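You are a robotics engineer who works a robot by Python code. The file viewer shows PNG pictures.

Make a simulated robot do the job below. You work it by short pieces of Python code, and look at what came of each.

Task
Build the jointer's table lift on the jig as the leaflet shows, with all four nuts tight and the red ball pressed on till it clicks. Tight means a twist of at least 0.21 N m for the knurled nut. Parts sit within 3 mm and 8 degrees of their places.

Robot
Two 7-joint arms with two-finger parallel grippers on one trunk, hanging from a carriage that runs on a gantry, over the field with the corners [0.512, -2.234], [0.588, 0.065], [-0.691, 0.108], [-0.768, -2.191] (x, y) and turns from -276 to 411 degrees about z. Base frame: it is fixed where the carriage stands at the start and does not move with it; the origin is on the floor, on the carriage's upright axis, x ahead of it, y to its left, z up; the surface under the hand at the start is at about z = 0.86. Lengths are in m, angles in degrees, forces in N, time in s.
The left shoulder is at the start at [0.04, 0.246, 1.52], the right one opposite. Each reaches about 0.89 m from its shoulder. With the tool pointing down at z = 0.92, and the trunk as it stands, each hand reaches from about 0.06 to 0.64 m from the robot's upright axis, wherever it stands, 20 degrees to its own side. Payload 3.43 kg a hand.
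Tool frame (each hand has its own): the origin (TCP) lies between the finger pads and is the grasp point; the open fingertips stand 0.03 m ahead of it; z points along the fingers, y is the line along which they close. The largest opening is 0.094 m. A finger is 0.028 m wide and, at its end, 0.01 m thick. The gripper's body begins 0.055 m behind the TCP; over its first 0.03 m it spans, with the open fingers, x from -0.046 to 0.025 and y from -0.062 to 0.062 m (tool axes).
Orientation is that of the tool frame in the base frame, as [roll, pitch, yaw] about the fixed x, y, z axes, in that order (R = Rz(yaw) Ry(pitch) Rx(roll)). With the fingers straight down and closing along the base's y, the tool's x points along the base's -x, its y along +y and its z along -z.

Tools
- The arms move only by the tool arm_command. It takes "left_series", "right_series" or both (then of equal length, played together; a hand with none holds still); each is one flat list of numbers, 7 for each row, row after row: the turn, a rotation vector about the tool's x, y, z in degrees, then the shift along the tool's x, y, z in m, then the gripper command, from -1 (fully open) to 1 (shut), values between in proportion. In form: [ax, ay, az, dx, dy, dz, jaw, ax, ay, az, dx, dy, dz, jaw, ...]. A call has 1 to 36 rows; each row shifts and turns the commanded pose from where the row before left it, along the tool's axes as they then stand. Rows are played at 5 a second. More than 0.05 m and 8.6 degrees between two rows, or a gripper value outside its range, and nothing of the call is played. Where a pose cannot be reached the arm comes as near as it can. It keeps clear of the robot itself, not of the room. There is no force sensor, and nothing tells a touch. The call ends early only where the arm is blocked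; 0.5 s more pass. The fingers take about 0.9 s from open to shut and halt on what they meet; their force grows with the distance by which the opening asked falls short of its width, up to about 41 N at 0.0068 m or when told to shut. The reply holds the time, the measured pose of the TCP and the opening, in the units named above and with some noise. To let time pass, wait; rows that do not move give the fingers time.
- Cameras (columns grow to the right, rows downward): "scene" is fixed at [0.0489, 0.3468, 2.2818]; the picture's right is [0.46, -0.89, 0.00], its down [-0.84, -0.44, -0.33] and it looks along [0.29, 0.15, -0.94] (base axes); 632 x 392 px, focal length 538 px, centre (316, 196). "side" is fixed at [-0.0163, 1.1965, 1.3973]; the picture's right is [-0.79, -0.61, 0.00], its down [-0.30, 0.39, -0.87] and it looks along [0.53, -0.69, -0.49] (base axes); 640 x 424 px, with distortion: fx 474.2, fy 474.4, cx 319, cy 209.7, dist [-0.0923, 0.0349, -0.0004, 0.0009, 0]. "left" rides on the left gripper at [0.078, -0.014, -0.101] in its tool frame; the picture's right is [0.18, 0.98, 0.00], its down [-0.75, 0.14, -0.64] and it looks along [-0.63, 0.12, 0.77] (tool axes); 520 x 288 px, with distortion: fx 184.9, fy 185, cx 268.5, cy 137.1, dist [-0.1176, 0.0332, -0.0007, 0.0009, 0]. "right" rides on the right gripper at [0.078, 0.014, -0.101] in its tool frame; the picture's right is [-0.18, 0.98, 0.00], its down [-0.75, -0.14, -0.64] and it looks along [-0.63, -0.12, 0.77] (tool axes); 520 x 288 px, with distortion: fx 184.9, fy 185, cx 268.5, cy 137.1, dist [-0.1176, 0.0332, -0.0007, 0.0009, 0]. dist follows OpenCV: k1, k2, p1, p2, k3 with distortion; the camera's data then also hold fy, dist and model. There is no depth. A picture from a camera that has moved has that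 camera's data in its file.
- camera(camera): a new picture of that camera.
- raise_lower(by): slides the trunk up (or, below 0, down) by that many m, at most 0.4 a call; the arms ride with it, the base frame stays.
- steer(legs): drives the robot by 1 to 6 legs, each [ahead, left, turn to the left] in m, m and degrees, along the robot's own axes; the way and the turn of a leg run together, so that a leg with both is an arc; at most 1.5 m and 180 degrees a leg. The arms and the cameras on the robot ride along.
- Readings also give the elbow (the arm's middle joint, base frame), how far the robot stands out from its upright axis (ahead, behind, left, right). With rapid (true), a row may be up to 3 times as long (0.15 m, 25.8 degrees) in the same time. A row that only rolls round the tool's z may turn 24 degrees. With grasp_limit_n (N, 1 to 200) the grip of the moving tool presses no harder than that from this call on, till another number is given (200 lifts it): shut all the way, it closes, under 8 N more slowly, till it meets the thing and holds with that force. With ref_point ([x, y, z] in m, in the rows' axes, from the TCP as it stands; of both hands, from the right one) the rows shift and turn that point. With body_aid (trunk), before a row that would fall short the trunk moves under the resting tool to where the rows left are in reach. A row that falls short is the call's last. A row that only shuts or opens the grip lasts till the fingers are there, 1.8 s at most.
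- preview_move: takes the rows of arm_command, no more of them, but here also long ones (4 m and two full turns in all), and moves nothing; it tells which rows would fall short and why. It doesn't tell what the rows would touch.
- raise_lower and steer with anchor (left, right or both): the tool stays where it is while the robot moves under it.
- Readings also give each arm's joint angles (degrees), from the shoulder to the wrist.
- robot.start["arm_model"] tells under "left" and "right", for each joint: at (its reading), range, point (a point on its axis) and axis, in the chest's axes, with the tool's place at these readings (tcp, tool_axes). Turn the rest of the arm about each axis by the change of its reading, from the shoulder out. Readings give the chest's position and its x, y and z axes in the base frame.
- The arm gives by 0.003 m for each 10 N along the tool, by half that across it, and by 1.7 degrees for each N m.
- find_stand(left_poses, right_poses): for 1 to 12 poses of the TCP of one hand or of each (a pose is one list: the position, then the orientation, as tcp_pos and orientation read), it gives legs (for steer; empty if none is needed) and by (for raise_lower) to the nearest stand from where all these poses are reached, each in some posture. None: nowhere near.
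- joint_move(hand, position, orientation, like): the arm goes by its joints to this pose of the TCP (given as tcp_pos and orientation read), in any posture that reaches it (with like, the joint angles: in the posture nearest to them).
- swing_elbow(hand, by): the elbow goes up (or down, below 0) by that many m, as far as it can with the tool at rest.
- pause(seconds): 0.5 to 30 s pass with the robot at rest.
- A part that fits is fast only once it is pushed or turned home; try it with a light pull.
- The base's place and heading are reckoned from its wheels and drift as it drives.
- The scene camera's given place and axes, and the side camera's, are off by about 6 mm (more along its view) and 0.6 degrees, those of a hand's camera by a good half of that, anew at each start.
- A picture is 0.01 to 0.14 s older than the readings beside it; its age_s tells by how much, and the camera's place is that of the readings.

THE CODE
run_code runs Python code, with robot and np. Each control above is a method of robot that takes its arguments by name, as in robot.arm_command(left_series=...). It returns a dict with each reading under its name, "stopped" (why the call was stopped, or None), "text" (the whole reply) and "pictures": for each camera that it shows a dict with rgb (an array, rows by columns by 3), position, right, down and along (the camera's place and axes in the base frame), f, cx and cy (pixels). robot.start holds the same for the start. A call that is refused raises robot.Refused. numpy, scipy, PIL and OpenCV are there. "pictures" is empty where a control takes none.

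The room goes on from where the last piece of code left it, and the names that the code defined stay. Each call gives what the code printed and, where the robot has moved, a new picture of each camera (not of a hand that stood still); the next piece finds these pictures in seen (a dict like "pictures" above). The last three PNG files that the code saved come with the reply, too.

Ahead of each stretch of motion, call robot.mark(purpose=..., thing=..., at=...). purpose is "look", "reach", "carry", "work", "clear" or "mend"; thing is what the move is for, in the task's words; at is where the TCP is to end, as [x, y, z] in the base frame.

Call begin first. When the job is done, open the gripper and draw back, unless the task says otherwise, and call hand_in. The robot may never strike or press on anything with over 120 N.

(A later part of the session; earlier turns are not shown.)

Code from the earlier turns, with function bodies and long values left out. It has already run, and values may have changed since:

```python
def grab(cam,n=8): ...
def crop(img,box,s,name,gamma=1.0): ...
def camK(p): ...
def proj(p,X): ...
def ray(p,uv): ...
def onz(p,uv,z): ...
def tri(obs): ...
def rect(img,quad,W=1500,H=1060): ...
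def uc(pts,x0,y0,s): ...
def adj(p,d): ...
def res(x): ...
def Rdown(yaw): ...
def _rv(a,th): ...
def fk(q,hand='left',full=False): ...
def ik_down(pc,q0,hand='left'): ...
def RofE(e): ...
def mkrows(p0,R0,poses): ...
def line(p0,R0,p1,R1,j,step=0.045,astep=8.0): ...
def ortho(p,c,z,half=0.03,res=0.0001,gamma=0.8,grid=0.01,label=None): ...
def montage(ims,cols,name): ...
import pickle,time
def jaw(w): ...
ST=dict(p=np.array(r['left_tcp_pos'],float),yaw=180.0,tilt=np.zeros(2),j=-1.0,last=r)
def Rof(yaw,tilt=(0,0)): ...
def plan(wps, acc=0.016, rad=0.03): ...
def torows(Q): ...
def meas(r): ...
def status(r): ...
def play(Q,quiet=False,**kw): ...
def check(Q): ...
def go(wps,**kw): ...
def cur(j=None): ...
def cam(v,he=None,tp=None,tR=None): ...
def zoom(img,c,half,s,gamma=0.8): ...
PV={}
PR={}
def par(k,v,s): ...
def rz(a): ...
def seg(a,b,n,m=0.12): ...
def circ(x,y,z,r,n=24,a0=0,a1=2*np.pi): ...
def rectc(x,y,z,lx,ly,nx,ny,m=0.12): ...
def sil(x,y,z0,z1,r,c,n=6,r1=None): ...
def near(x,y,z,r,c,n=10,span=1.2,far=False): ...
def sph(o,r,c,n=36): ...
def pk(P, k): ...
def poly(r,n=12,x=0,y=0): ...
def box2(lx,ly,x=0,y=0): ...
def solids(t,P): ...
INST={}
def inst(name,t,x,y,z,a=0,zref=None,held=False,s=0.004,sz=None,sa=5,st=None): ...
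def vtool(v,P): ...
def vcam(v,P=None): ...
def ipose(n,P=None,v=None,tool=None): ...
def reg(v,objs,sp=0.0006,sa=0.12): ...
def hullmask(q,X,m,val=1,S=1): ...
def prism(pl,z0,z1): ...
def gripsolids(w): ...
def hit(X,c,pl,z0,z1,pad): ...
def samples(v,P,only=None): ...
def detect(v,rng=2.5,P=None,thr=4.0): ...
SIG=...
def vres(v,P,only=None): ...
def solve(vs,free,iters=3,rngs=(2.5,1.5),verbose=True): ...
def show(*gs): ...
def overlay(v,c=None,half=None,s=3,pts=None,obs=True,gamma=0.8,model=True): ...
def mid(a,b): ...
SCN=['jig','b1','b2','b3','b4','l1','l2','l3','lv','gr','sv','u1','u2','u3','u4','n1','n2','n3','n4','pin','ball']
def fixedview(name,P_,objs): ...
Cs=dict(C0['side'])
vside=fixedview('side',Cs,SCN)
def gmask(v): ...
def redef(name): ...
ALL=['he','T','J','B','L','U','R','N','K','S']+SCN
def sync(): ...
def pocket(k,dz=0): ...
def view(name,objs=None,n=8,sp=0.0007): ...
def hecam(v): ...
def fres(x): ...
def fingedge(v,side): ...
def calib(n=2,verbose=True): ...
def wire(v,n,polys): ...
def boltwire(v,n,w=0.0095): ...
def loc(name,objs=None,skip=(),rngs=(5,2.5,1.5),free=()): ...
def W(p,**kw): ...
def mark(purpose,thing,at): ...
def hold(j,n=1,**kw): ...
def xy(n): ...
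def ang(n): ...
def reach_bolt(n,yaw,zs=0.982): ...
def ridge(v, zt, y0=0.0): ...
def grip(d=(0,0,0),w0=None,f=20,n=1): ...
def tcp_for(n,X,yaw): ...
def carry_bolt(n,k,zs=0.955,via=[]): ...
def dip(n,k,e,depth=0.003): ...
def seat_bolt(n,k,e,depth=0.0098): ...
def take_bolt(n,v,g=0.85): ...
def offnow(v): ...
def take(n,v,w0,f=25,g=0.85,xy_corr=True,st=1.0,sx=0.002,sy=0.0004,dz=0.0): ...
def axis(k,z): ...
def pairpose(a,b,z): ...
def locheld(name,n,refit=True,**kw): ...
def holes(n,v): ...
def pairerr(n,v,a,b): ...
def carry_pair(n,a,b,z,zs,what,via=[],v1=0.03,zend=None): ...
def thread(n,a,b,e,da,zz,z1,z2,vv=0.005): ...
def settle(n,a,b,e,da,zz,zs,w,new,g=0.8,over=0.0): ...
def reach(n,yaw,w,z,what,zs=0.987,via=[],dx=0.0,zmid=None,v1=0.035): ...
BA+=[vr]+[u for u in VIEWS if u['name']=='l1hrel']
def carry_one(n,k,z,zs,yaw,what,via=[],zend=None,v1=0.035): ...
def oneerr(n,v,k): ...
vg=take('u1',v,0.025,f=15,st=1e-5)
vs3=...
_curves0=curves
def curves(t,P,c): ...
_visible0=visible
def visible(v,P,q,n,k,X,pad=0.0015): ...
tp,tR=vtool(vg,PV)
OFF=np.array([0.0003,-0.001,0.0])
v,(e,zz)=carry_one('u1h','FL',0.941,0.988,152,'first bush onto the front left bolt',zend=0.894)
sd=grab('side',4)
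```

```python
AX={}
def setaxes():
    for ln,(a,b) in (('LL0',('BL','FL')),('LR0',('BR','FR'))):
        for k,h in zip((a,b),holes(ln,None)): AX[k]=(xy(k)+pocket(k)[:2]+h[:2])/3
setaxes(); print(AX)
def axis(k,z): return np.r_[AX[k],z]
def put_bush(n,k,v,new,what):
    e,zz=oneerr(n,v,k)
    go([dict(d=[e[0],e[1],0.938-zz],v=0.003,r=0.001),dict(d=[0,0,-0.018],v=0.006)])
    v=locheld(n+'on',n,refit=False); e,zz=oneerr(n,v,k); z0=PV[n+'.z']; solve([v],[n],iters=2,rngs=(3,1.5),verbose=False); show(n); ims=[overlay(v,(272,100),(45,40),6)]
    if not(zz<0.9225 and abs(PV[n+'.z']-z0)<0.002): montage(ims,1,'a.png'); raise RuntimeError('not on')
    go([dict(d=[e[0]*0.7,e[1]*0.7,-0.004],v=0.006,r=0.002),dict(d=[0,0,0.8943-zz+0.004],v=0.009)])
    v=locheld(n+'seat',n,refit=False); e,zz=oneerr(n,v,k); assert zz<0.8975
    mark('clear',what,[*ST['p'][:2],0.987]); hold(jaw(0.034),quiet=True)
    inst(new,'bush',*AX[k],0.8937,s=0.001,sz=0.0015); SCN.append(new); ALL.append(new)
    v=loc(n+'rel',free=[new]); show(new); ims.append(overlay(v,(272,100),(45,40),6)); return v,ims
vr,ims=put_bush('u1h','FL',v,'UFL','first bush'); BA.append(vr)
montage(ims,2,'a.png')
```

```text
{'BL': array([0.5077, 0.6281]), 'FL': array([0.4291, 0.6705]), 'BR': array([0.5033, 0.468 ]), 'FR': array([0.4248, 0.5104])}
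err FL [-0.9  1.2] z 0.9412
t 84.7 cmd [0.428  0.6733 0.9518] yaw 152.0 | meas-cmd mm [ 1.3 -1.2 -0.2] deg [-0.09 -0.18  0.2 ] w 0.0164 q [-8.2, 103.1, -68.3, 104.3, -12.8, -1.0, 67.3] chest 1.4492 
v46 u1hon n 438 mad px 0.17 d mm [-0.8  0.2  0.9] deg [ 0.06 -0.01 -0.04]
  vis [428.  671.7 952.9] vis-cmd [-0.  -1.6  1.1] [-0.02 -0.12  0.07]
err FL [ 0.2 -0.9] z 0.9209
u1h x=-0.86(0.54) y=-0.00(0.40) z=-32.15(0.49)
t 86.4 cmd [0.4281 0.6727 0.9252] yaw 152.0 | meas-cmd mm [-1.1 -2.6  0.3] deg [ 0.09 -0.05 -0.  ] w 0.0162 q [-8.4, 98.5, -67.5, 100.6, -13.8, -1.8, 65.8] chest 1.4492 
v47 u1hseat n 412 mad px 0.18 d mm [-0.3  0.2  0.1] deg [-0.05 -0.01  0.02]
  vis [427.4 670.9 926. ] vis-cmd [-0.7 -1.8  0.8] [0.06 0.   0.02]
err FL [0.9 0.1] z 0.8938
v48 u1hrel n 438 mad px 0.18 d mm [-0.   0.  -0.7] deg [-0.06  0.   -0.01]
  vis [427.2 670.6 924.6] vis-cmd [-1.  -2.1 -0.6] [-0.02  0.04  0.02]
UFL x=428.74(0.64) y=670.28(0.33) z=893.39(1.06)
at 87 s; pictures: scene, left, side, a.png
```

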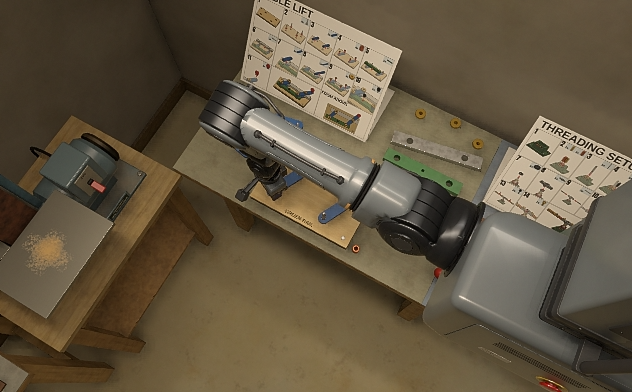

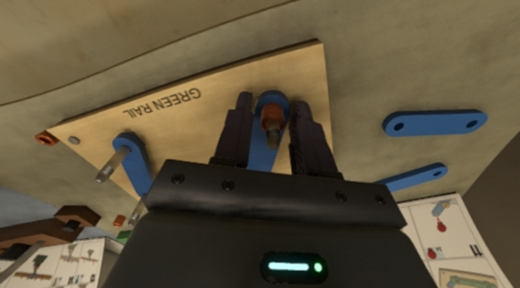

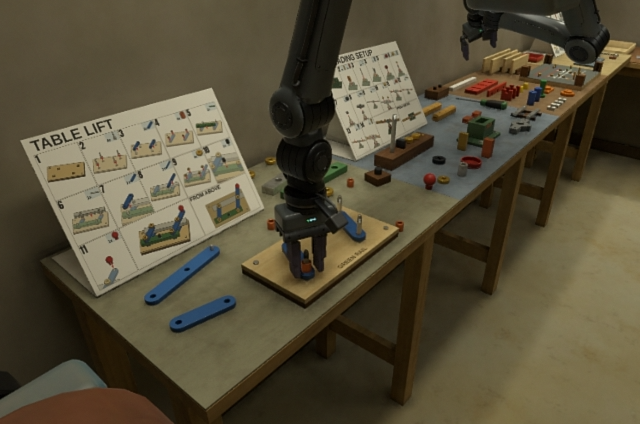

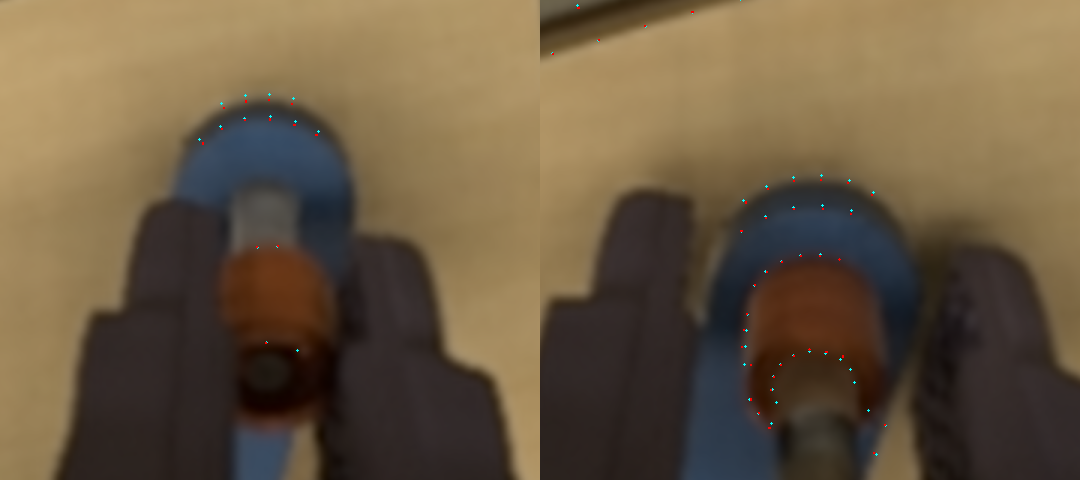

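```python
def do_bush(u,k,yaw_in,yaw_out,what,via1=[],via2=[],off1=None,off2=None,zs=0.987):
    global OFF
    OFF=np.array(off1 if off1 is not None else [0.0012,-0.0018,0.0])
    v,b=reach(u,yaw_in,0.034,PV['T.z']+0.034,what,via=via1,zs=zs); BA.append(v)
    vg=take(u,v,0.025,f=15,st=1e-5,g=0.7); assert 0.0145<vg['w']<0.018
    ims=[overlay(vg,(272,100),(45,40),5)]
    OFF=np.array(off2 if off2 is not None else [0.0003,-0.002,0.0])
    v,(e,zz)=carry_one(u+'h',k,0.941,zs,yaw_out,what+' onto its bolt',via=via2,zend=0.894); ims.append(overlay(v,(272,100),(45,40),5))
    montage(ims,2,'a.png'); assert np.linalg.norm(e)<0.005
    vr,im2=put_bush(u+'h',k,v,'U'+k,what); BA.append(vr); montage([i.resize((400,356)) for i in ims+im2],4,'a.png')
do_bush('u2','BL',152,152,'second bush')
```

```text
t 90.6 cmd [0.6172 0.5637 0.8927] yaw 152.0 | meas-cmd mm [ 1.1 -1.4  0.7] deg [ 0.09 -0.05 -0.  ] w 0.0343 q [5.6, 68.7, -38.6, 89.9, -57.4, -21.1, 64.1] chest 1.4476 
v49 u2pre n 290 mad px 0.18 d mm [-0.4 -0.1 -0.1] deg [-0.07  0.05  0.03]
  vis [617.9 562.1 893.5] vis-cmd [ 0.7 -1.6  0.8] [-0.01  0.05  0.  ]
u2 x=618.24(0.20) y=561.84(0.27)
in tool [-0.4152 -0.0214 34.7732]
t 92.8 cmd [0.6174 0.5635 0.8927] yaw 152.0 | meas-cmd mm [ 0.6 -0.9  0.6] deg [ 0.09 -0.05 -0.  ] w 0.0172 q [5.6, 68.7, -38.6, 89.9, -57.3, -21.1, 64.0] chest 1.4476 
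v50 u2grip n 248 mad px 0.15 d mm [-0.1 -0.1 -0. ] deg [-0.06  0.04  0.02]
before [ -0.6553   0.3214 -34.7171] w 0.0172
u2h x=-0.43(0.38) y=-0.19(0.26) z=-34.64(0.48)
t 95.2 cmd [0.5069 0.6302 0.9756] yaw 152.0 | meas-cmd mm [-0.2 -3.1 -0.3] deg [ 0.09 -0.05 -0.  ] w 0.0172 q [-9.3, 102.1, -50.8, 109.3, -29.1, -4.9, 73.4] chest 1.4476 
v51 u2hover n 485 mad px 0.19 d mm [-0.   1.7 -0.3] deg [-0.15  0.05 -0.08]
  vis [506.4 628.8 975.4] vis-cmd [-0.5 -1.4 -0.3] [-0.06  0.04 -0.05]
err BL [ 0.8 -0.6] z 0.9407
err BL [ 0.8 -0.6] z 0.9407
t 96.9 cmd [0.5077 0.6296 0.9549] yaw 152.0 | meas-cmd mm [ 0.4 -1.4  1.2] deg [ 0.14  0.04 -0.  ] w 0.0172 q [-9.6, 98.1, -49.7, 106.2, -30.5, -6.1, 71.6] chest 1.4476 
v52 u2hon n 444 mad px 0.20 d mm [-0.1  0.2 -0.2] deg [-0.07 -0.02 -0.02]
  vis [507.5 628.1 955.2] vis-cmd [-0.2 -1.6  0.3] [ 0.03  0.14 -0.02]
err BL [-0.2  0.1] z 0.9206
u2h x=-1.30(0.46) y=-0.01(0.33) z=-34.70(0.49)
t 98.0 cmd [0.5075 0.6297 0.9286] yaw 152.0 | meas-cmd mm [ 0.7 -1.3 -0. ] deg [ 0.14  0.04 -0.  ] w 0.0172 q [-9.7, 93.0, -48.8, 102.2, -31.9, -7.5, 68.9] chest 1.4478 
v53 u2hseat n 396 mad px 0.18 d mm [-0.   0.   0.1] deg [-0.07  0.02 -0.02]
  vis [508.4 627.8 929.3] vis-cmd [ 0.9 -1.9  0.7] [0.04 0.17 0.01]
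err BL [-1.8  0.9] z 0.8946
v54 u2hrel n 416 mad px 0.17 d mm [ 0.1  0.1 -0.8] deg [-0.07  0.   -0.  ]
  vis [509.4 627.6 928.2] vis-cmd [ 1.9 -2.1 -0.4] [0.02 0.14 0.  ]
UBL x=508.28(0.59) y=627.72(0.27) z=895.34(1.09)
at 99 s; pictures: scene, left, side, a.png
```

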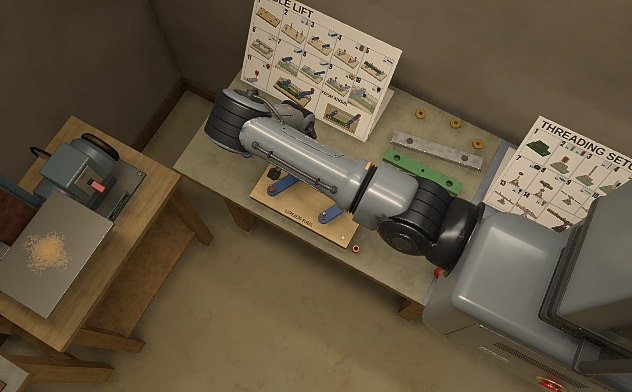

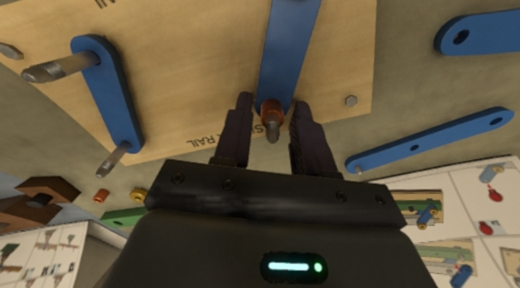

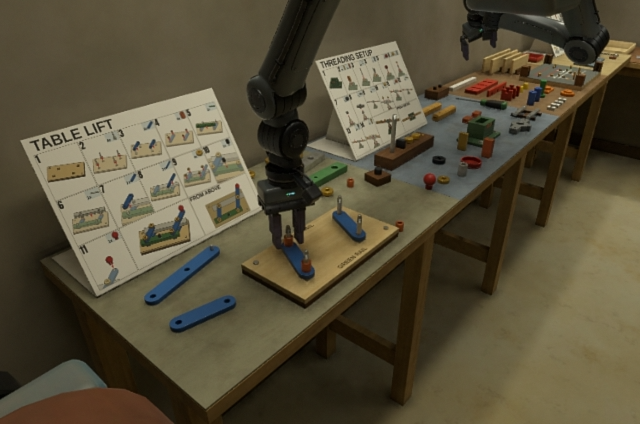

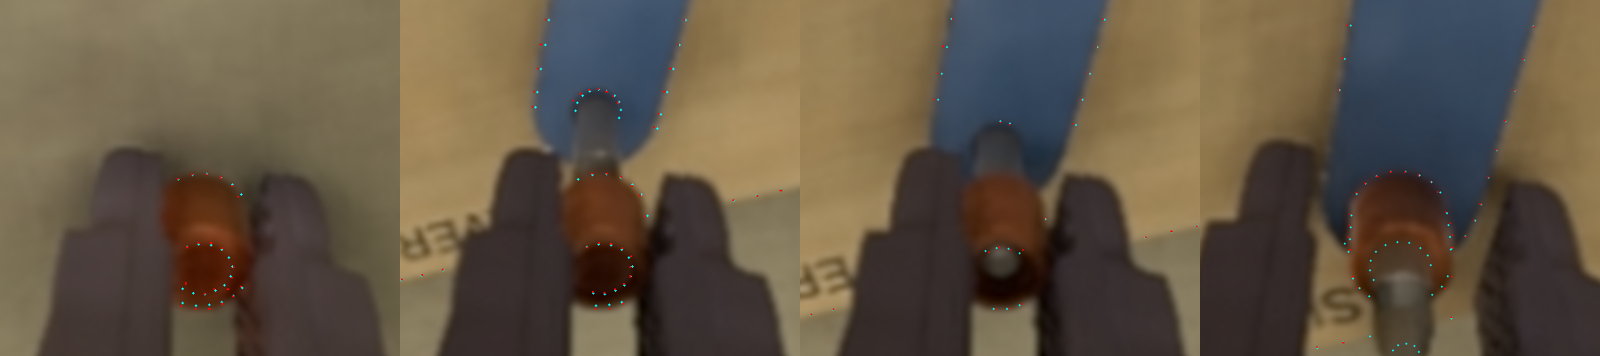

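```python
do_bush('u3','BR',152,152,'third bush')
```

```text
t 103.1 cmd [0.5989 0.2882 0.8927] yaw 152.0 | meas-cmd mm [-0.7 -2.1  0.8] deg [-0.  0.  0.] w 0.0339 q [39.2, 47.9, -83.9, 107.0, -64.4, -40.0, 109.7] chest 1.4491 
v55 u3pre n 216 mad px 0.23 d mm [1.7 0.8 0.7] deg [-0.04 -0.    0.03]
  vis [599.2 286.9 895.1] vis-cmd [ 0.2 -1.3  2.4] [-0.    0.08 -0.03]
u3 x=600.13(0.21) y=285.73(0.21)
in tool [-1.3523 -0.4769 36.3442]
t 105.4 cmd [0.5996 0.2875 0.8927] yaw 152.0 | meas-cmd mm [-1.1  0.1  0.9] deg [-0.   0.  -0.1] w 0.0164 q [39.3, 47.7, -83.9, 106.7, -64.4, -40.0, 109.5] chest 1.4491 
v56 u3grip n 182 mad px 0.17 d mm [ 1.6 -0.2  0. ] deg [-0.01 -0.02  0.09]
before [ -0.0439   0.8362 -35.0629] w 0.0164
u3h x=-0.04(0.39) y=-0.06(0.30) z=-34.98(0.48)
t 108.4 cmd [0.503  0.4699 0.976 ] yaw 152.0 | meas-cmd mm [ 0.2 -1.3 -0.6] deg [-0.   0.  -0.1] w 0.0167 q [41.9, 88.8, -92.9, 127.2, -46.0, -28.8, 88.5] chest 1.4503 
v57 u3hover n 260 mad px 0.23 d mm [-0.   1.6 -0.1] deg [0.01 0.09 0.11]
  vis [502.9 469.8 975.4] vis-cmd [-0.1 -0.2 -0.6] [ 0.05  0.11 -0.04]
err BR [ 0.5 -1.9] z 0.9404
err BR [ 0.5 -1.9] z 0.9404
t 109.8 cmd [0.5035 0.4681 0.9556] yaw 152.0 | meas-cmd mm [ 0.4 -0.9 -1.2] deg [ 0.05  0.09 -0.1 ] w 0.0164 q [40.3, 86.0, -93.7, 124.3, -43.5, -29.7, 87.4] chest 1.4503 
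v58 u3hon n 217 mad px 0.24 d mm [0.1 0.4 0.7] deg [-0.    0.08  0.08]
  vis [504.  466.5 955.8] vis-cmd [ 0.6 -1.5  0.2] [ 0.1   0.2  -0.05]
err BR [-0.6  1.4] z 0.9208
u3h x=0.39(0.56) y=-0.01(0.39) z=-35.05(0.49)
t 111.0 cmd [0.503  0.469  0.9291] yaw 152.0 | meas-cmd mm [ 1.  -1.2  0.7] deg [ 0.05  0.09 -0.1 ] w 0.0164 q [38.1, 83.1, -94.9, 120.2, -39.4, -29.8, 84.9] chest 1.4504 
v59 u3hseat n 186 mad px 0.21 d mm [ 0.  -0.1  1.4] deg [0.01 0.07 0.03]
  vis [503.4 467.6 931.4] vis-cmd [ 0.4 -1.3  2.3] [ 0.08  0.21 -0.04]
err BR [0.4 0.1] z 0.8963
v60 u3hrel n 218 mad px 0.29 d mm [-0.2 -0.6 -0.5] deg [0.06 0.09 0.07]
  vis [503. 468. 929.] vis-cmd [ 0.  -1.  -0.1] [ 0.11  0.22 -0.03]
UBR x=502.92(0.60) y=467.76(0.28) z=894.08(1.10)
at 112 s; pictures: scene, left, side, a.png
```

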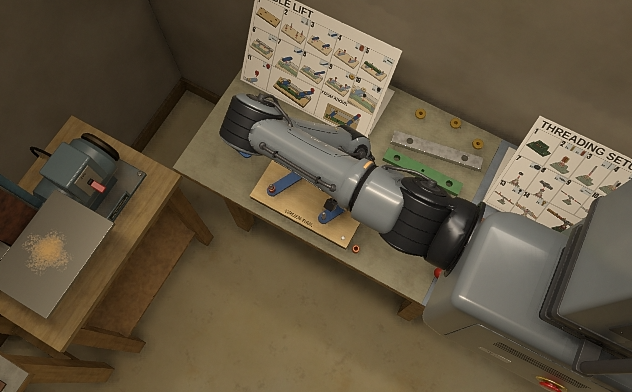

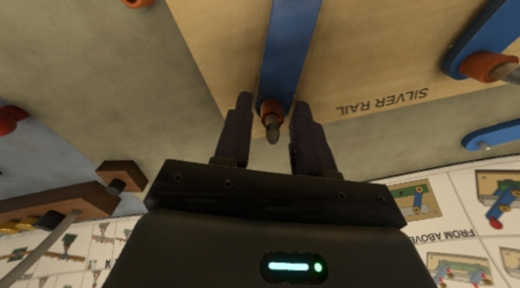

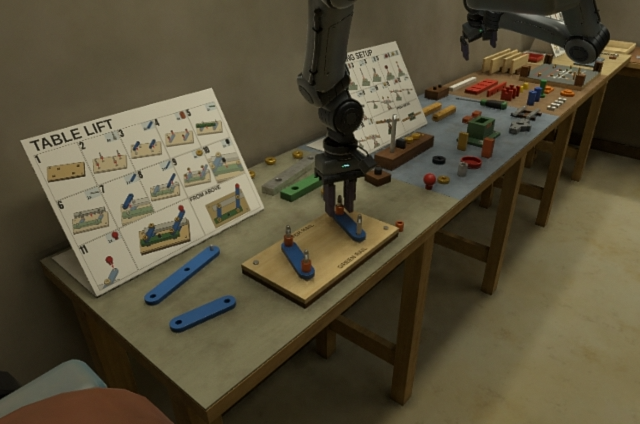

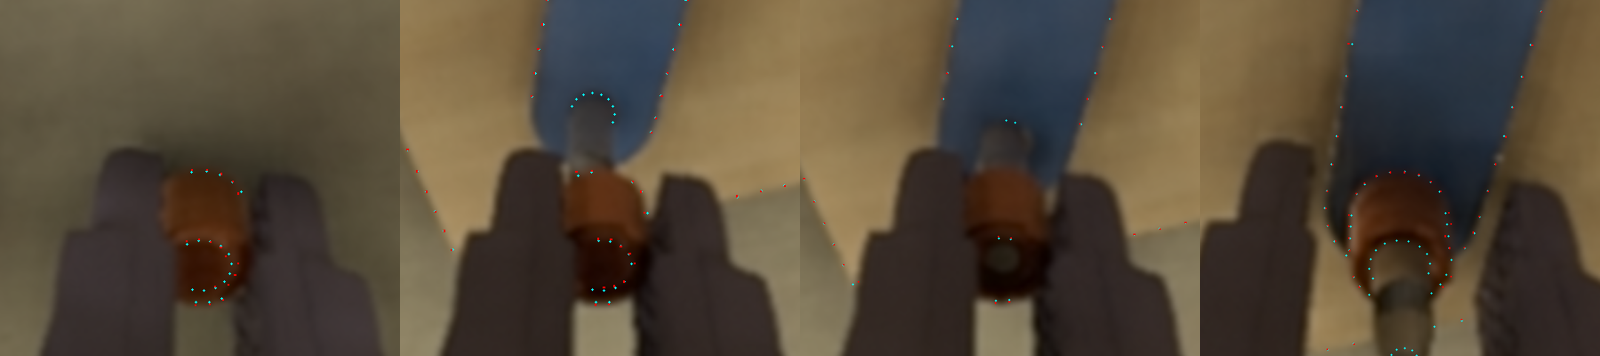

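```python
OFF=np.array([0.0005,-0.0015,0.0008])
v,b=reach('u4',89,0.034,PV['T.z']+0.0345,'fourth bush',zs=0.982,via=[W([0.46,0.425,0.975],yaw=120,r=0.03)],zmid=0.945); BA.append(v)
vg=take('u4',v,0.025,f=15,st=1e-5,g=0.7); assert 0.0145<vg['w']<0.018
ims=[overlay(vg,(272,100),(45,40),5)]
OFF=np.array([0.0002,-0.0015,0.0])
t=tcp_for('u4h',axis('FR',0.941),89); mark('carry','fourth bush onto its bolt',t-[0,0,0.047])
go([dict(z=0.945,v=0.03,r=0.02),W([0.408,0.455,0.988],v=0.035,r=0.02),W([*t[:2],0.988],v=0.03,r=0.012),W(t,v=0.008)])
v=locheld('u4hover','u4h',refit=False); e,zz=oneerr('u4h',v,'FR'); ims.append(overlay(v,(272,100),(45,40),5)); montage(ims,2,'a.png'); assert np.linalg.norm(e)<0.005
vr,im2=put_bush('u4h','FR',v,'UFR','fourth bush'); BA.append(vr); montage([i.resize((400,356)) for i in ims+im2],4,'a.png')
```

```text
t 115.7 cmd [0.3931 0.3989 0.8924] yaw 89.0 | meas-cmd mm [-0.7  0.5  0.4] deg [ 0.2 -0.  -0. ] w 0.0341 q [26.0, 76.7, -106.8, 124.6, -13.9, -46.0, 12.9] chest 1.4508 
v61 u4pre n 326 mad px 0.32 d mm [ 2.2 -0.7  0.7] deg [-0.01  0.01 -0.04]
  vis [394.  398.6 893.8] vis-cmd [ 0.9 -0.3  1.3] [ 0.24  0.02 -0.07]
u4 x=392.81(0.38) y=397.44(0.23)
in tool [-1.4922 -0.7756 35.2522]
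t 117.7 cmd [0.3925 0.398  0.8924] yaw 89.0 | meas-cmd mm [-0.7 -1.4  0.9] deg [ 0.2 -0.  -0. ] w 0.0168 q [25.9, 76.6, -106.8, 124.7, -13.9, -46.3, 13.0] chest 1.4508 
v62 u4grip n 279 mad px 0.30 d mm [1.9 0.6 0.3] deg [0.07 0.04 0.  ]
before [ -0.4366   0.1818 -34.4938] w 0.0168
u4h x=-0.17(0.35) y=-0.15(0.21) z=-34.44(0.48)
t 120.1 cmd [0.4245 0.512  0.9754] yaw 89.0 | meas-cmd mm [ 2.1  0.2 -1. ] deg [ 0.1 -0.  -0. ] w 0.0168 q [35.7, 100.7, -101.3, 129.2, -27.8, -26.9, 10.0] chest 1.4505 
v63 u4hover n 342 mad px 0.24 d mm [1.1 0.  1.1] deg [-0.02 -0.07 -0.08]
  vis [427.1 512.3 976.2] vis-cmd [2.6 0.3 0.8] [ 0.14 -0.03 -0.07]
err FR [-2.4 -1.9] z 0.9418
err FR [-2.4 -1.9] z 0.9418
t 121.5 cmd [0.4221 0.5102 0.9537] yaw 89.0 | meas-cmd mm [ 0.2  0.9 -0.2] deg [ 0.2 -0.  -0. ] w 0.0168 q [34.2, 97.1, -103.0, 126.2, -24.2, -27.9, 9.0] chest 1.4505 
v64 u4hon n 352 mad px 0.23 d mm [1.9 0.  0.2] deg [-0.03 -0.01 -0.08]
  vis [424.1 510.2 953.5] vis-cmd [ 2.   0.1 -0.2] [ 0.24 -0.05 -0.1 ]
err FR [0.6 0.2] z 0.9191
u4h x=-0.12(0.40) y=-0.04(0.27) z=-34.48(0.49)
t 122.7 cmd [0.4225 0.5103 0.9289] yaw 89.0 | meas-cmd mm [ 0.5 -1.9  0.1] deg [ 0.2  0.1 -0.1] w 0.0168 q [32.9, 92.9, -104.0, 122.2, -21.7, -28.0, 8.7] chest 1.4506 
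v65 u4hseat n 294 mad px 0.25 d mm [2.1 0.8 0. ] deg [-0.03 -0.02 -0.03]
  vis [425.3 509.5 928.7] vis-cmd [ 2.8 -0.7 -0.2] [ 0.22  0.1  -0.12]
err FR [-0.4  0.8] z 0.8942
v66 u4hrel n 275 mad px 0.23 d mm [2.  0.2 0.4] deg [-0.02 -0.04 -0.05]
  vis [426.9 510.3 928.8] vis-cmd [ 4.4  0.  -0.1] [ 0.19  0.05 -0.12]
UFR x=424.70(0.38) y=509.71(0.68) z=894.60(1.20)
at 124 s; pictures: scene, left, side, a.png
```

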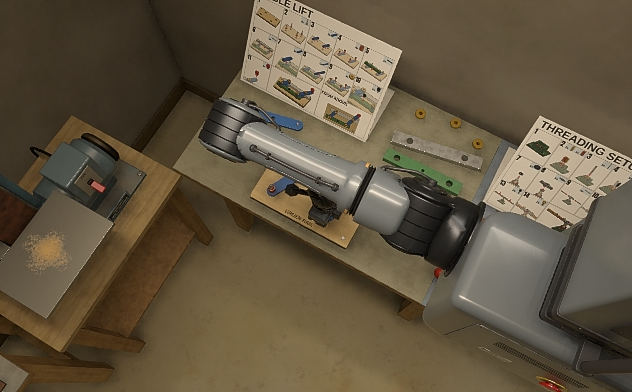

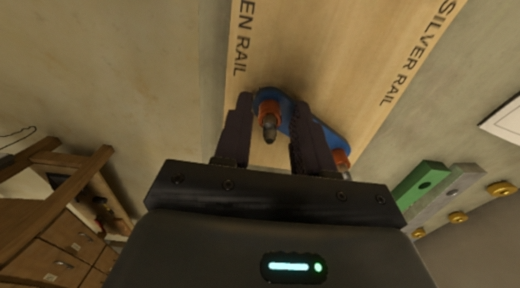

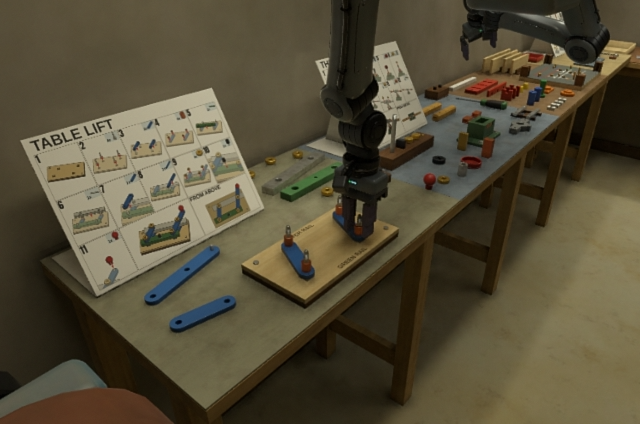

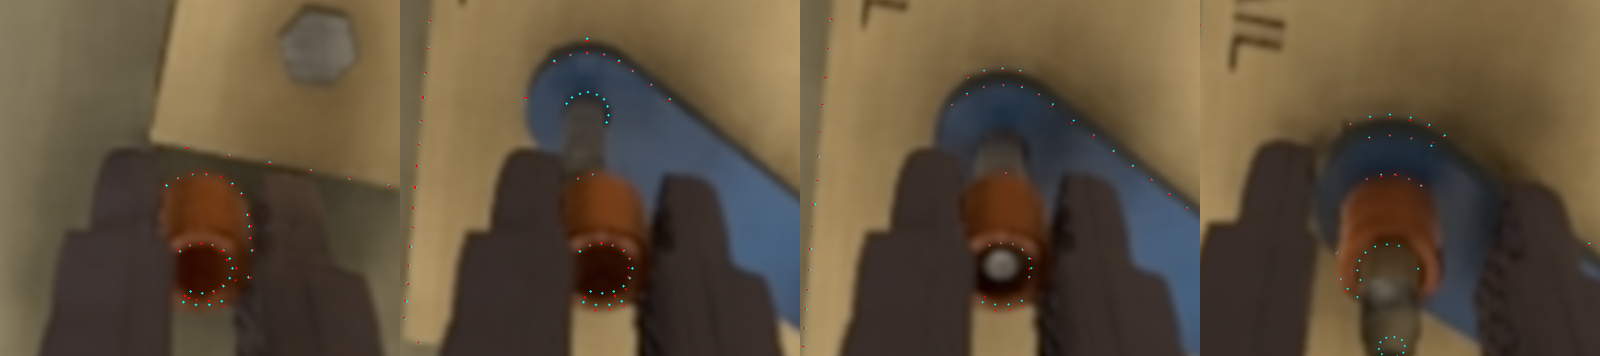

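```python
for k in('UFL','UBL','UBR','UFR'): PR[k+'.z']=(0.8938,0.0006)
t0=time.time(); calib(1,verbose=False); print(time.time()-t0); show('he','T','jig','U','R','LL0','LR0','UFL','UBL','UBR','UFR','gr','sv')
for u in BA:
    if 'cmd' in u: print(u['name'],'yaw %.0f'%u['cmd'][3],np.round([PV[u['id']+'.'+c]*1000 for c in 'xyz'],1),end=' | ')
print()
OFF=np.array([0.0012,-0.001,0.001])
t=xy('gr'); mark('reach','green rail',[*t,0.894])
go([dict(z=0.985,v=0.035,r=0.015),W([0.53,0.42,0.985],r=0.05),W([*t,0.965],yaw=ang('gr'),w=0.052)])
v=loc('grhover'); BA.append(v); solve([v],[v['id'],'gr','sv'],iters=2,rngs=(2,1.5)); show('gr','sv')
vs4=fixedview('side_4',dict(Cs,rgb=grab('side',8)['rgb']),['jig','LL0','LR0','FL','FR','BR','BL','UFL','UBL','UBR','UFR','l3','lv','ball']); detect(vs4); BA.append(vs4)
overlay(v).save('a.png'); overlay(vs4,(325,240),(55,42),10,obs=False).save('b.png')
```

```text
finger [ 0.0119  0.0002  0.0149 -0.0006 -0.0019]
19.67966341972351
he x=1.15(0.26) y=-3.23(0.12) z=-0.48(0.10) u=0.04(0.02) v=0.11(0.03) a=0.01(0.05) f=0.49(0.71)
T z=858.71(0.20)
jig x=465.89(0.18) y=568.85(0.16) z=21.01(0.07) a=-1.78(0.05)
U h=18.78(0.09) r=8.93(0.03) ri=5.26(0.04)
R t=19.11(0.07) lg=229.89(0.28) ls=260.13(0.48) w=36.32(0.10) r=8.95(0.04) rc=4.21(0.08)
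LL0 x=467.44(0.23) y=649.78(0.19) z=884.54(0.26) a=151.63(0.13)
LR0 x=463.91(0.22) y=489.52(0.18) z=884.31(0.21) a=151.79(0.09)
UFL x=428.45(0.44) y=670.59(0.32) z=893.65(0.56)
UBL x=508.55(0.27) y=627.64(0.25) z=894.39(0.30)
UBR x=502.64(0.43) y=467.91(0.23) z=893.87(0.42)
UFR x=424.40(0.43) y=509.64(0.52) z=893.95(0.58)
gr x=678.41(0.32) y=329.74(0.27) a=89.01(0.06)
sv x=755.31(0.36) y=320.04(0.35) a=98.27(0.09)
top yaw 180 [-0.8  0.5  1.2] | b1hover yaw 161 [ 0.9 -0.1  1. ] | b1pre yaw 160 [-0.2  0.   0.4] | b1grip yaw 160 [-0.4  0.1 -0.8] | b1over yaw 178 [-0.5 -0.9  0.6] | b1rel yaw 178 [-0.4  0.   0.4] | b2pre yaw 196 [-0.4  0.3 -0.5] | b2hrel yaw 177 [ 0.3 -0.4 -0.3] | b3pre yaw 129 [ 1.  -0.5 -0. ] | b3hrel yaw 178 [ 0.  -0.2 -0.4] | b4pre yaw 132 [ 0.9  0.3 -0.3] | b4hrel yaw 180 [-0.1 -0.2 -0.1] | b2hover yaw 177 [ 0.3 -0.4  0.5] | b3hover yaw 178 [-1.3 -0.2  0.2] | b4hover yaw 180 [-0.2 -1.5 -0.5] | l1hover yaw 86 [ 1.6 -0.1  0.6] | l1pre yaw 86 [0.4 0.6 0.1] | l2pre yaw 83 [ 0.6  0.8 -0. ] | l2hover yaw 151 [ 0.5 -0.4 -1. ] | l2hrel yaw 152 [ 0.5 -0.6 -0.5] | l1hrel yaw 152 [ 0.6  1.  -0.2] | u1pre yaw 152 [-0.3  1.   0.3] | u1hrel yaw 152 [-0.   0.1 -0.7] | u2pre yaw 152 [-0.5 -0.3 -0.1] | u2hrel yaw 152 [ 0.1 -0.  -0.8] | u3pre yaw 152 [1.2 0.7 0.6] | u3hrel yaw 152 [-0.2 -0.9 -0.9] | u4pre yaw 89 [ 1.8 -0.8  0.4] | u4hrel yaw 89 [1.5 0.2 0.4] | 
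t 126.5 cmd [0.6772 0.3307 0.964 ] yaw 89.0 | meas-cmd mm [-2.2 -1.1 -0.1] deg [-0.2   0.2  -0.11] w 0.0509 q [53.1, 51.8, -83.9, 105.9, -72.4, -27.4, 47.4] chest 1.4504 
v67 grhover n 382 mad px 0.46 d mm [ 2.2  0.8 -0.2] deg [-0.   -0.06  0.02]
  vis [676.2 330.4 963.5] vis-cmd [-1.  -0.3 -0.5] [-0.12  0.14 -0.06]
v67 grhover n 382 mad px 0.39 d mm [ 2.2  0.7 -0.1] deg [ 0.02 -0.07  0.01]
gr x=678.16(0.18) y=329.48(0.20) a=88.96(0.11)
sv x=755.35(0.27) y=319.94(0.35) a=98.14(0.22)
at 127 s; pictures: scene, left, side, a.png, b.png
```

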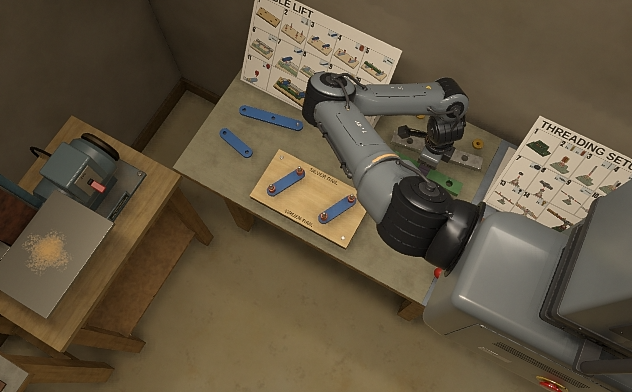

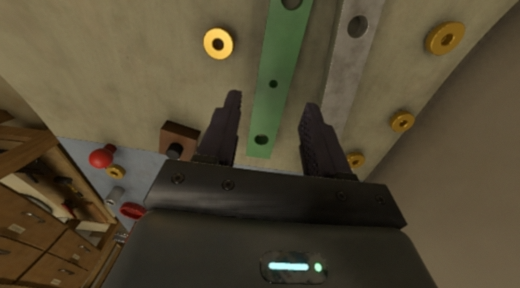

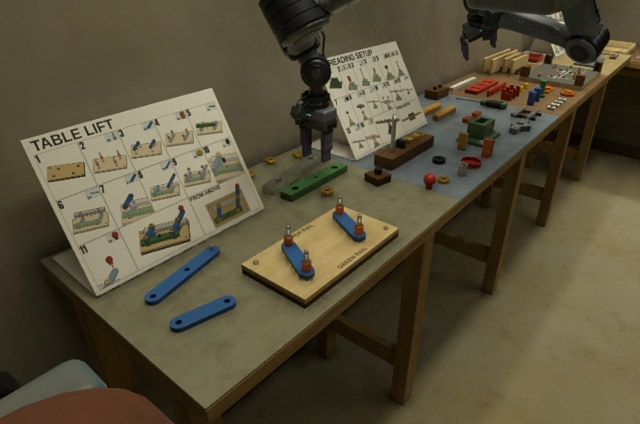

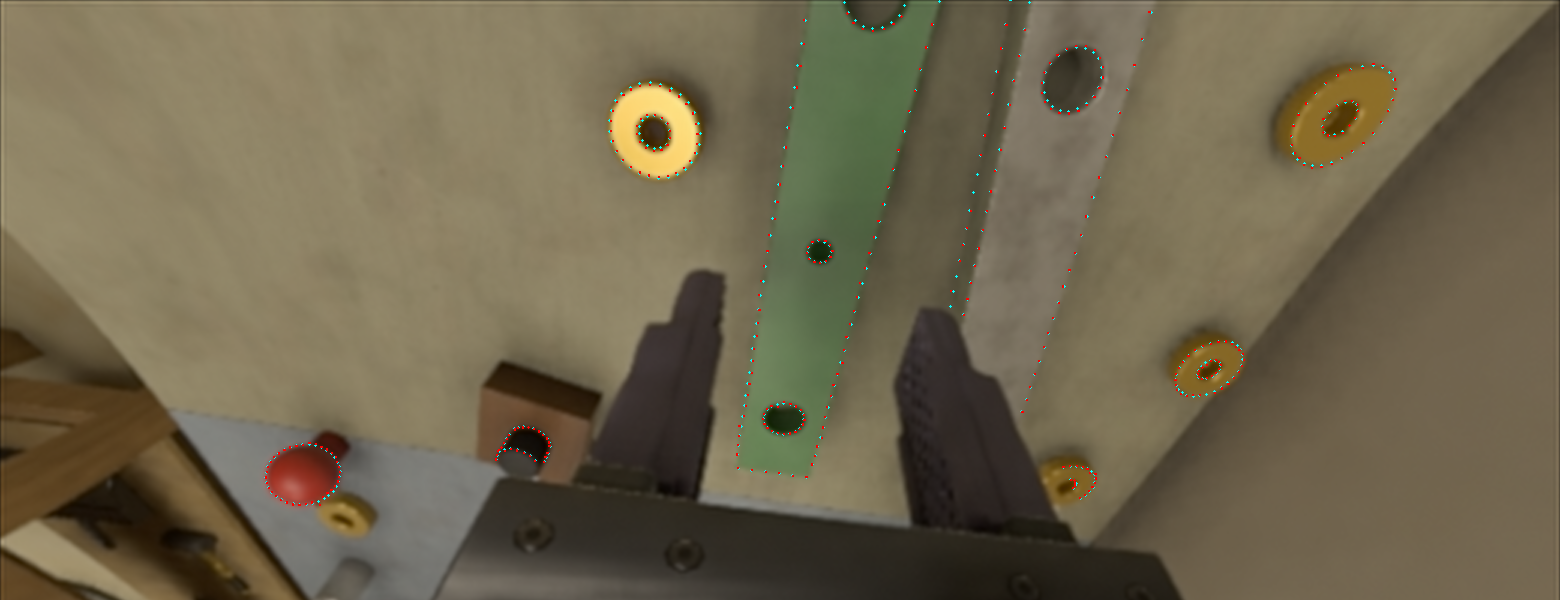

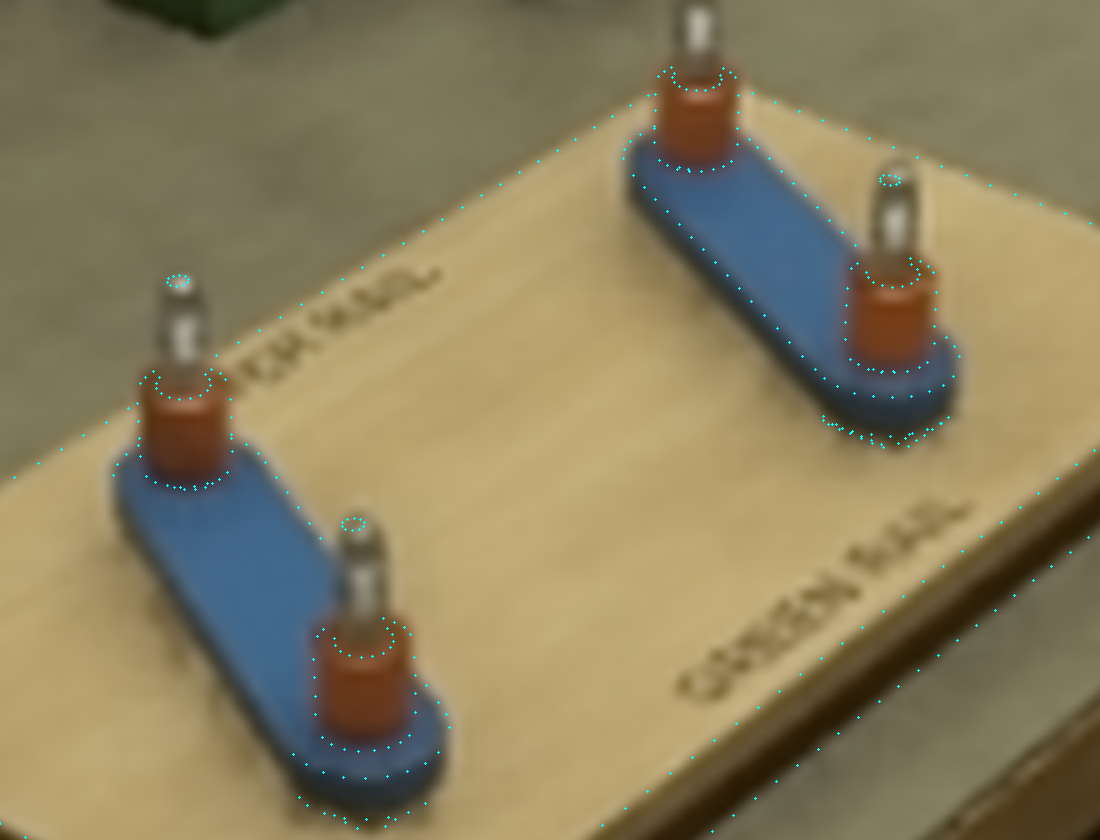

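```python
OFF=np.array([0.0,-0.0005,0.0005])
t=xy('gr'); go([W([*t,0.912],yaw=ang('gr'),v=0.025,r=0.003),W([*t,PV['T.z']+0.034],v=0.008)])
v=loc('grpre'); BA.append(v); solve([v],[v['id'],'gr'],iters=2,rngs=(2,1.5),verbose=False); show('gr'); tp,tR=vtool(v,PV); print('in tool',tR.T@(ipose('gr')[0]-tp)*1000)
vg=take('gr',v,0.042,f=40,xy_corr='y',st=0.5)
overlay(vg).save('a.png')
```

```text
t 128.2 cmd [0.6782 0.33   0.8922] yaw 89.0 | meas-cmd mm [ 1.  -1.3 -1.6] deg [-0.2   0.2  -0.06] w 0.0509 q [48.8, 47.5, -88.1, 94.7, -61.2, -28.7, 38.2] chest 1.4494 
v68 grpre n 222 mad px 0.54 d mm [ 1.1  0.6 -0.6] deg [ 0.14 -0.03  0.02]
  vis [679.3 329.5 891.3] vis-cmd [ 1.1 -0.5 -0.9] [-0.02  0.11  0.02]
gr x=678.05(0.15) y=329.20(0.20) a=88.56(0.12)
in tool [-0.1738 -1.1259 32.6267]
t 129.1 cmd [0.6772 0.33   0.8922] yaw 89.0 | meas-cmd mm [ 0.7 -1.9 -0.6] deg [-0.09  0.3  -0.06] w 0.0359 q [48.8, 47.3, -88.1, 94.6, -61.4, -28.6, 38.2] chest 1.4494 
v69 grgrip n 159 mad px 0.41 d mm [ 1.8  0.8 -0.3] deg [ 0.09 -0.04 -0.01]
before [  0.0705   0.3425 -32.4159] w 0.0359
grh x=-0.69(0.21) y=0.04(0.20) z=-33.20(0.30) a=-0.21(0.18) u=0.08(0.47) v=0.27(0.42)
at 129 s; pictures: scene, left, side, a.png
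```

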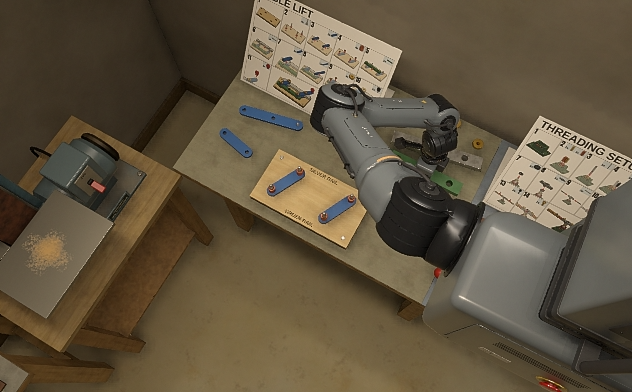

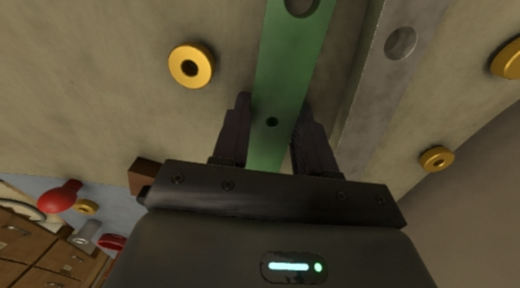

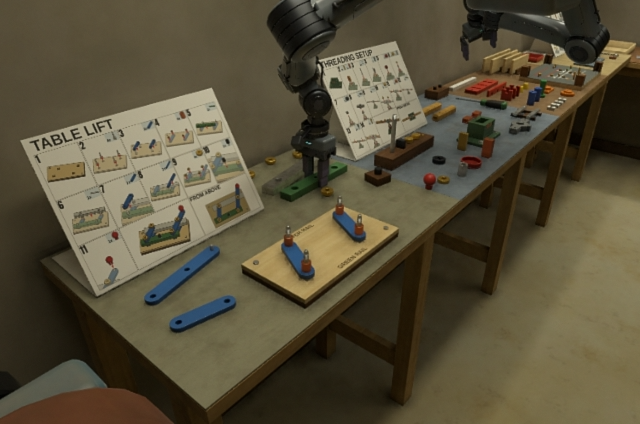

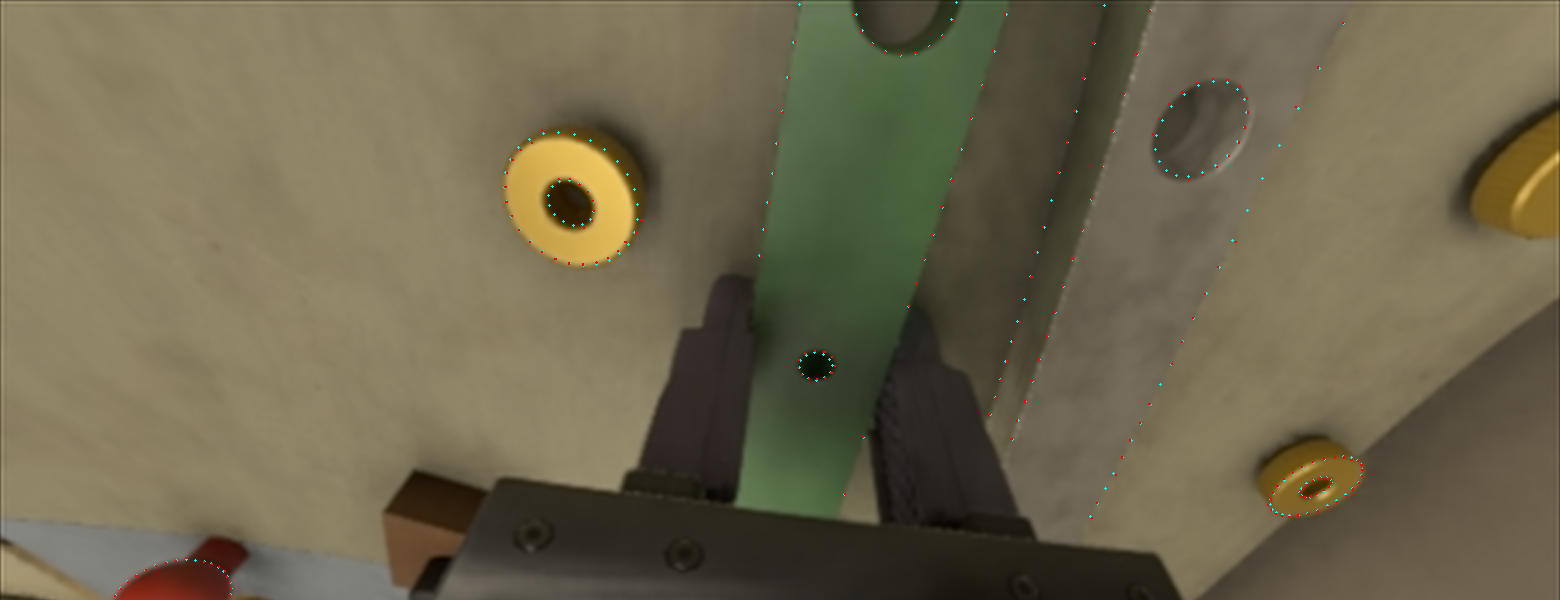

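```python
solve([vs4],['UFL','UFR','UBL','UBR'],iters=2,rngs=(1.5,),verbose=False); show('UFL','UFR','UBL','UBR')
solve([u for u in BA if any(n in u['objs'] for n in('UFL','UFR','UBL','UBR'))],['UFL','UFR','UBL','UBR'],iters=2,rngs=(1.5,),verbose=False); show('UFL','UFR','UBL','UBR')
for k in AX: AX[k]=(2*xy('U'+k)+pocket(k)[:2])/3
print(AX)
OFF=np.array([0.002,-0.001,0.0])
v,(e,da,zz)=carry_pair('grh','FR','FL',0.944,0.992,'green rail onto the front bushes',zend=0.894)
sd=grab('side',4); montage([overlay(v,(268,90),(130,90),3.2),zoom(sd['rgb'],(330,235),(55,41),7)],2,'a.png')
```

```text
UFL x=428.91(0.56) y=670.08(0.60) z=893.91(0.50)
UFR x=424.55(0.54) y=509.69(0.70) z=894.04(0.48)
UBL x=508.51(0.59) y=627.86(0.63) z=894.23(0.49)
UBR x=503.17(0.57) y=467.53(0.71) z=893.96(0.47)
UFL x=428.61(0.38) y=670.37(0.27) z=894.05(0.45)
UFR x=424.45(0.33) y=509.64(0.43) z=894.07(0.45)
UBL x=508.57(0.16) y=627.73(0.15) z=894.36(0.21)
UBR x=502.59(0.33) y=467.86(0.16) z=894.02(0.34)
{'BL': array([0.5083, 0.6277]), 'FL': array([0.4288, 0.6703]), 'BR': array([0.5027, 0.4678]), 'FR': array([0.4243, 0.5098])}
t 133.3 cmd [0.4246 0.5917 0.9772] yaw 88.6 | meas-cmd mm [1.3 0.9 0.6] deg [-0.01 -0.3  -0.23] w 0.0359 q [36.6, 106.2, -101.0, 119.8, -26.6, -13.9, 1.8] chest 1.447 
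v70 grhover n 242 mad px 0.31 d mm [ 0.9  0.7 -0.3] deg [-0.01 -0.03 -0.05]
  vis [426.1 593.5 977.4] vis-cmd [1.5 1.8 0.2] [ 0.05 -0.3  -0.3 ]
grh x=-0.93(0.21) y=0.04(0.21) z=-33.32(0.31) a=-0.07(0.20) u=0.06(0.46) v=0.01(0.40)
err FR [ 0.5 -2.9] FL [ 0.1 -2.3] z 0.944 0.9441 dyaw 0.15
at 133 s; pictures: scene, left, side, a.png
```

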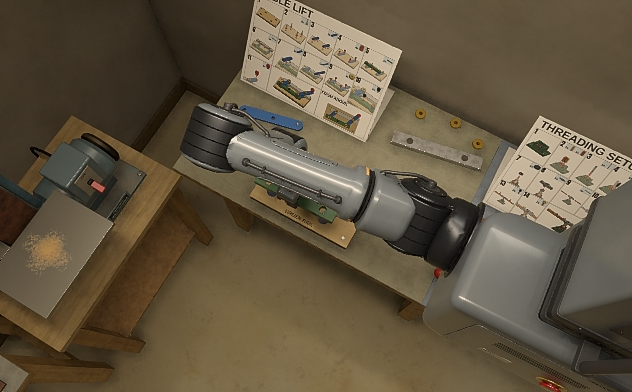

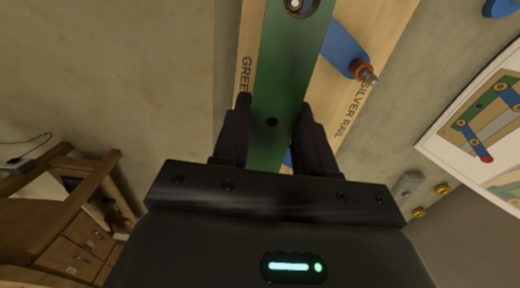

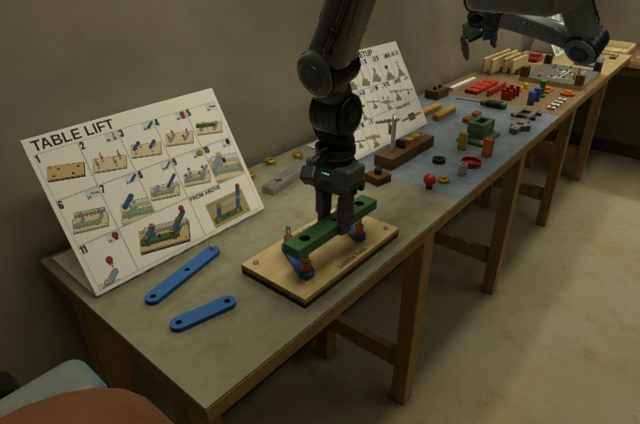

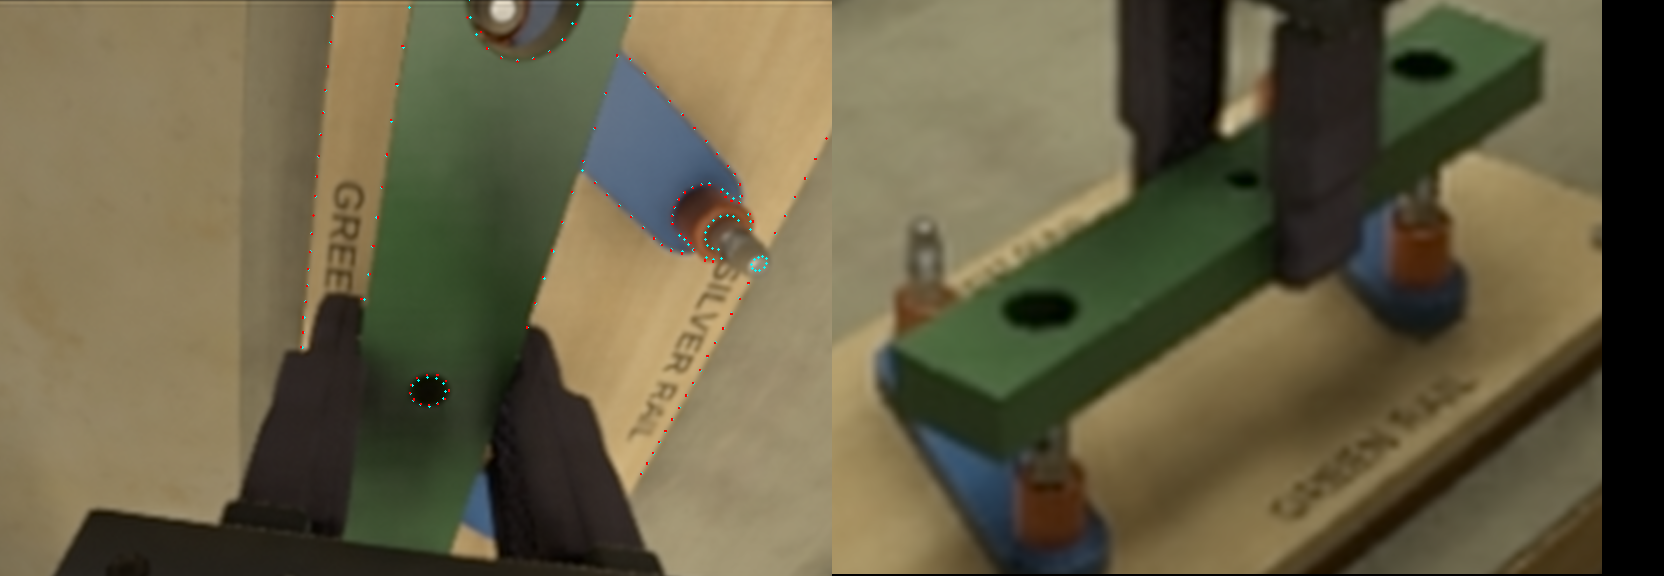

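```python
v,(e,da,zz)=thread('grh','FR','FL',e,da,zz,0.939,0.9175,vv=0.006)
tips=np.array([axis('FL',0.9365)])
sd=grab('side',4); montage([overlay(v,(290,30),(50,36),8,pts=tips),zoom(sd['rgb'],(330,240),(55,41),7)],2,'a.png')
```

```text
t 134.8 cmd [0.4249 0.5891 0.9507] yaw 88.8 | meas-cmd mm [ 0.2 -0.7  0.6] deg [-0.01 -0.3  -0.37] w 0.0359 q [35.3, 101.8, -103.1, 116.8, -23.2, -15.2, 1.9] chest 1.447 
v71 grhon n 260 mad px 0.27 d mm [ 0.6  0.3 -0.5] deg [-0.02  0.03 -0.05]
  vis [425.2 588.8 951.3] vis-cmd [ 0.2 -0.3  0.6] [ 0.02 -0.24 -0.45]
grh x=-0.69(0.20) y=0.13(0.19) z=-33.13(0.30) a=-0.11(0.17) u=-0.01(0.46) v=-0.01(0.40)
err FR [1.7 1.7] FL [1.1 2.2] z 0.9181 0.9183 dyaw 0.20
at 135 s; pictures: scene, left, side, a.png
```

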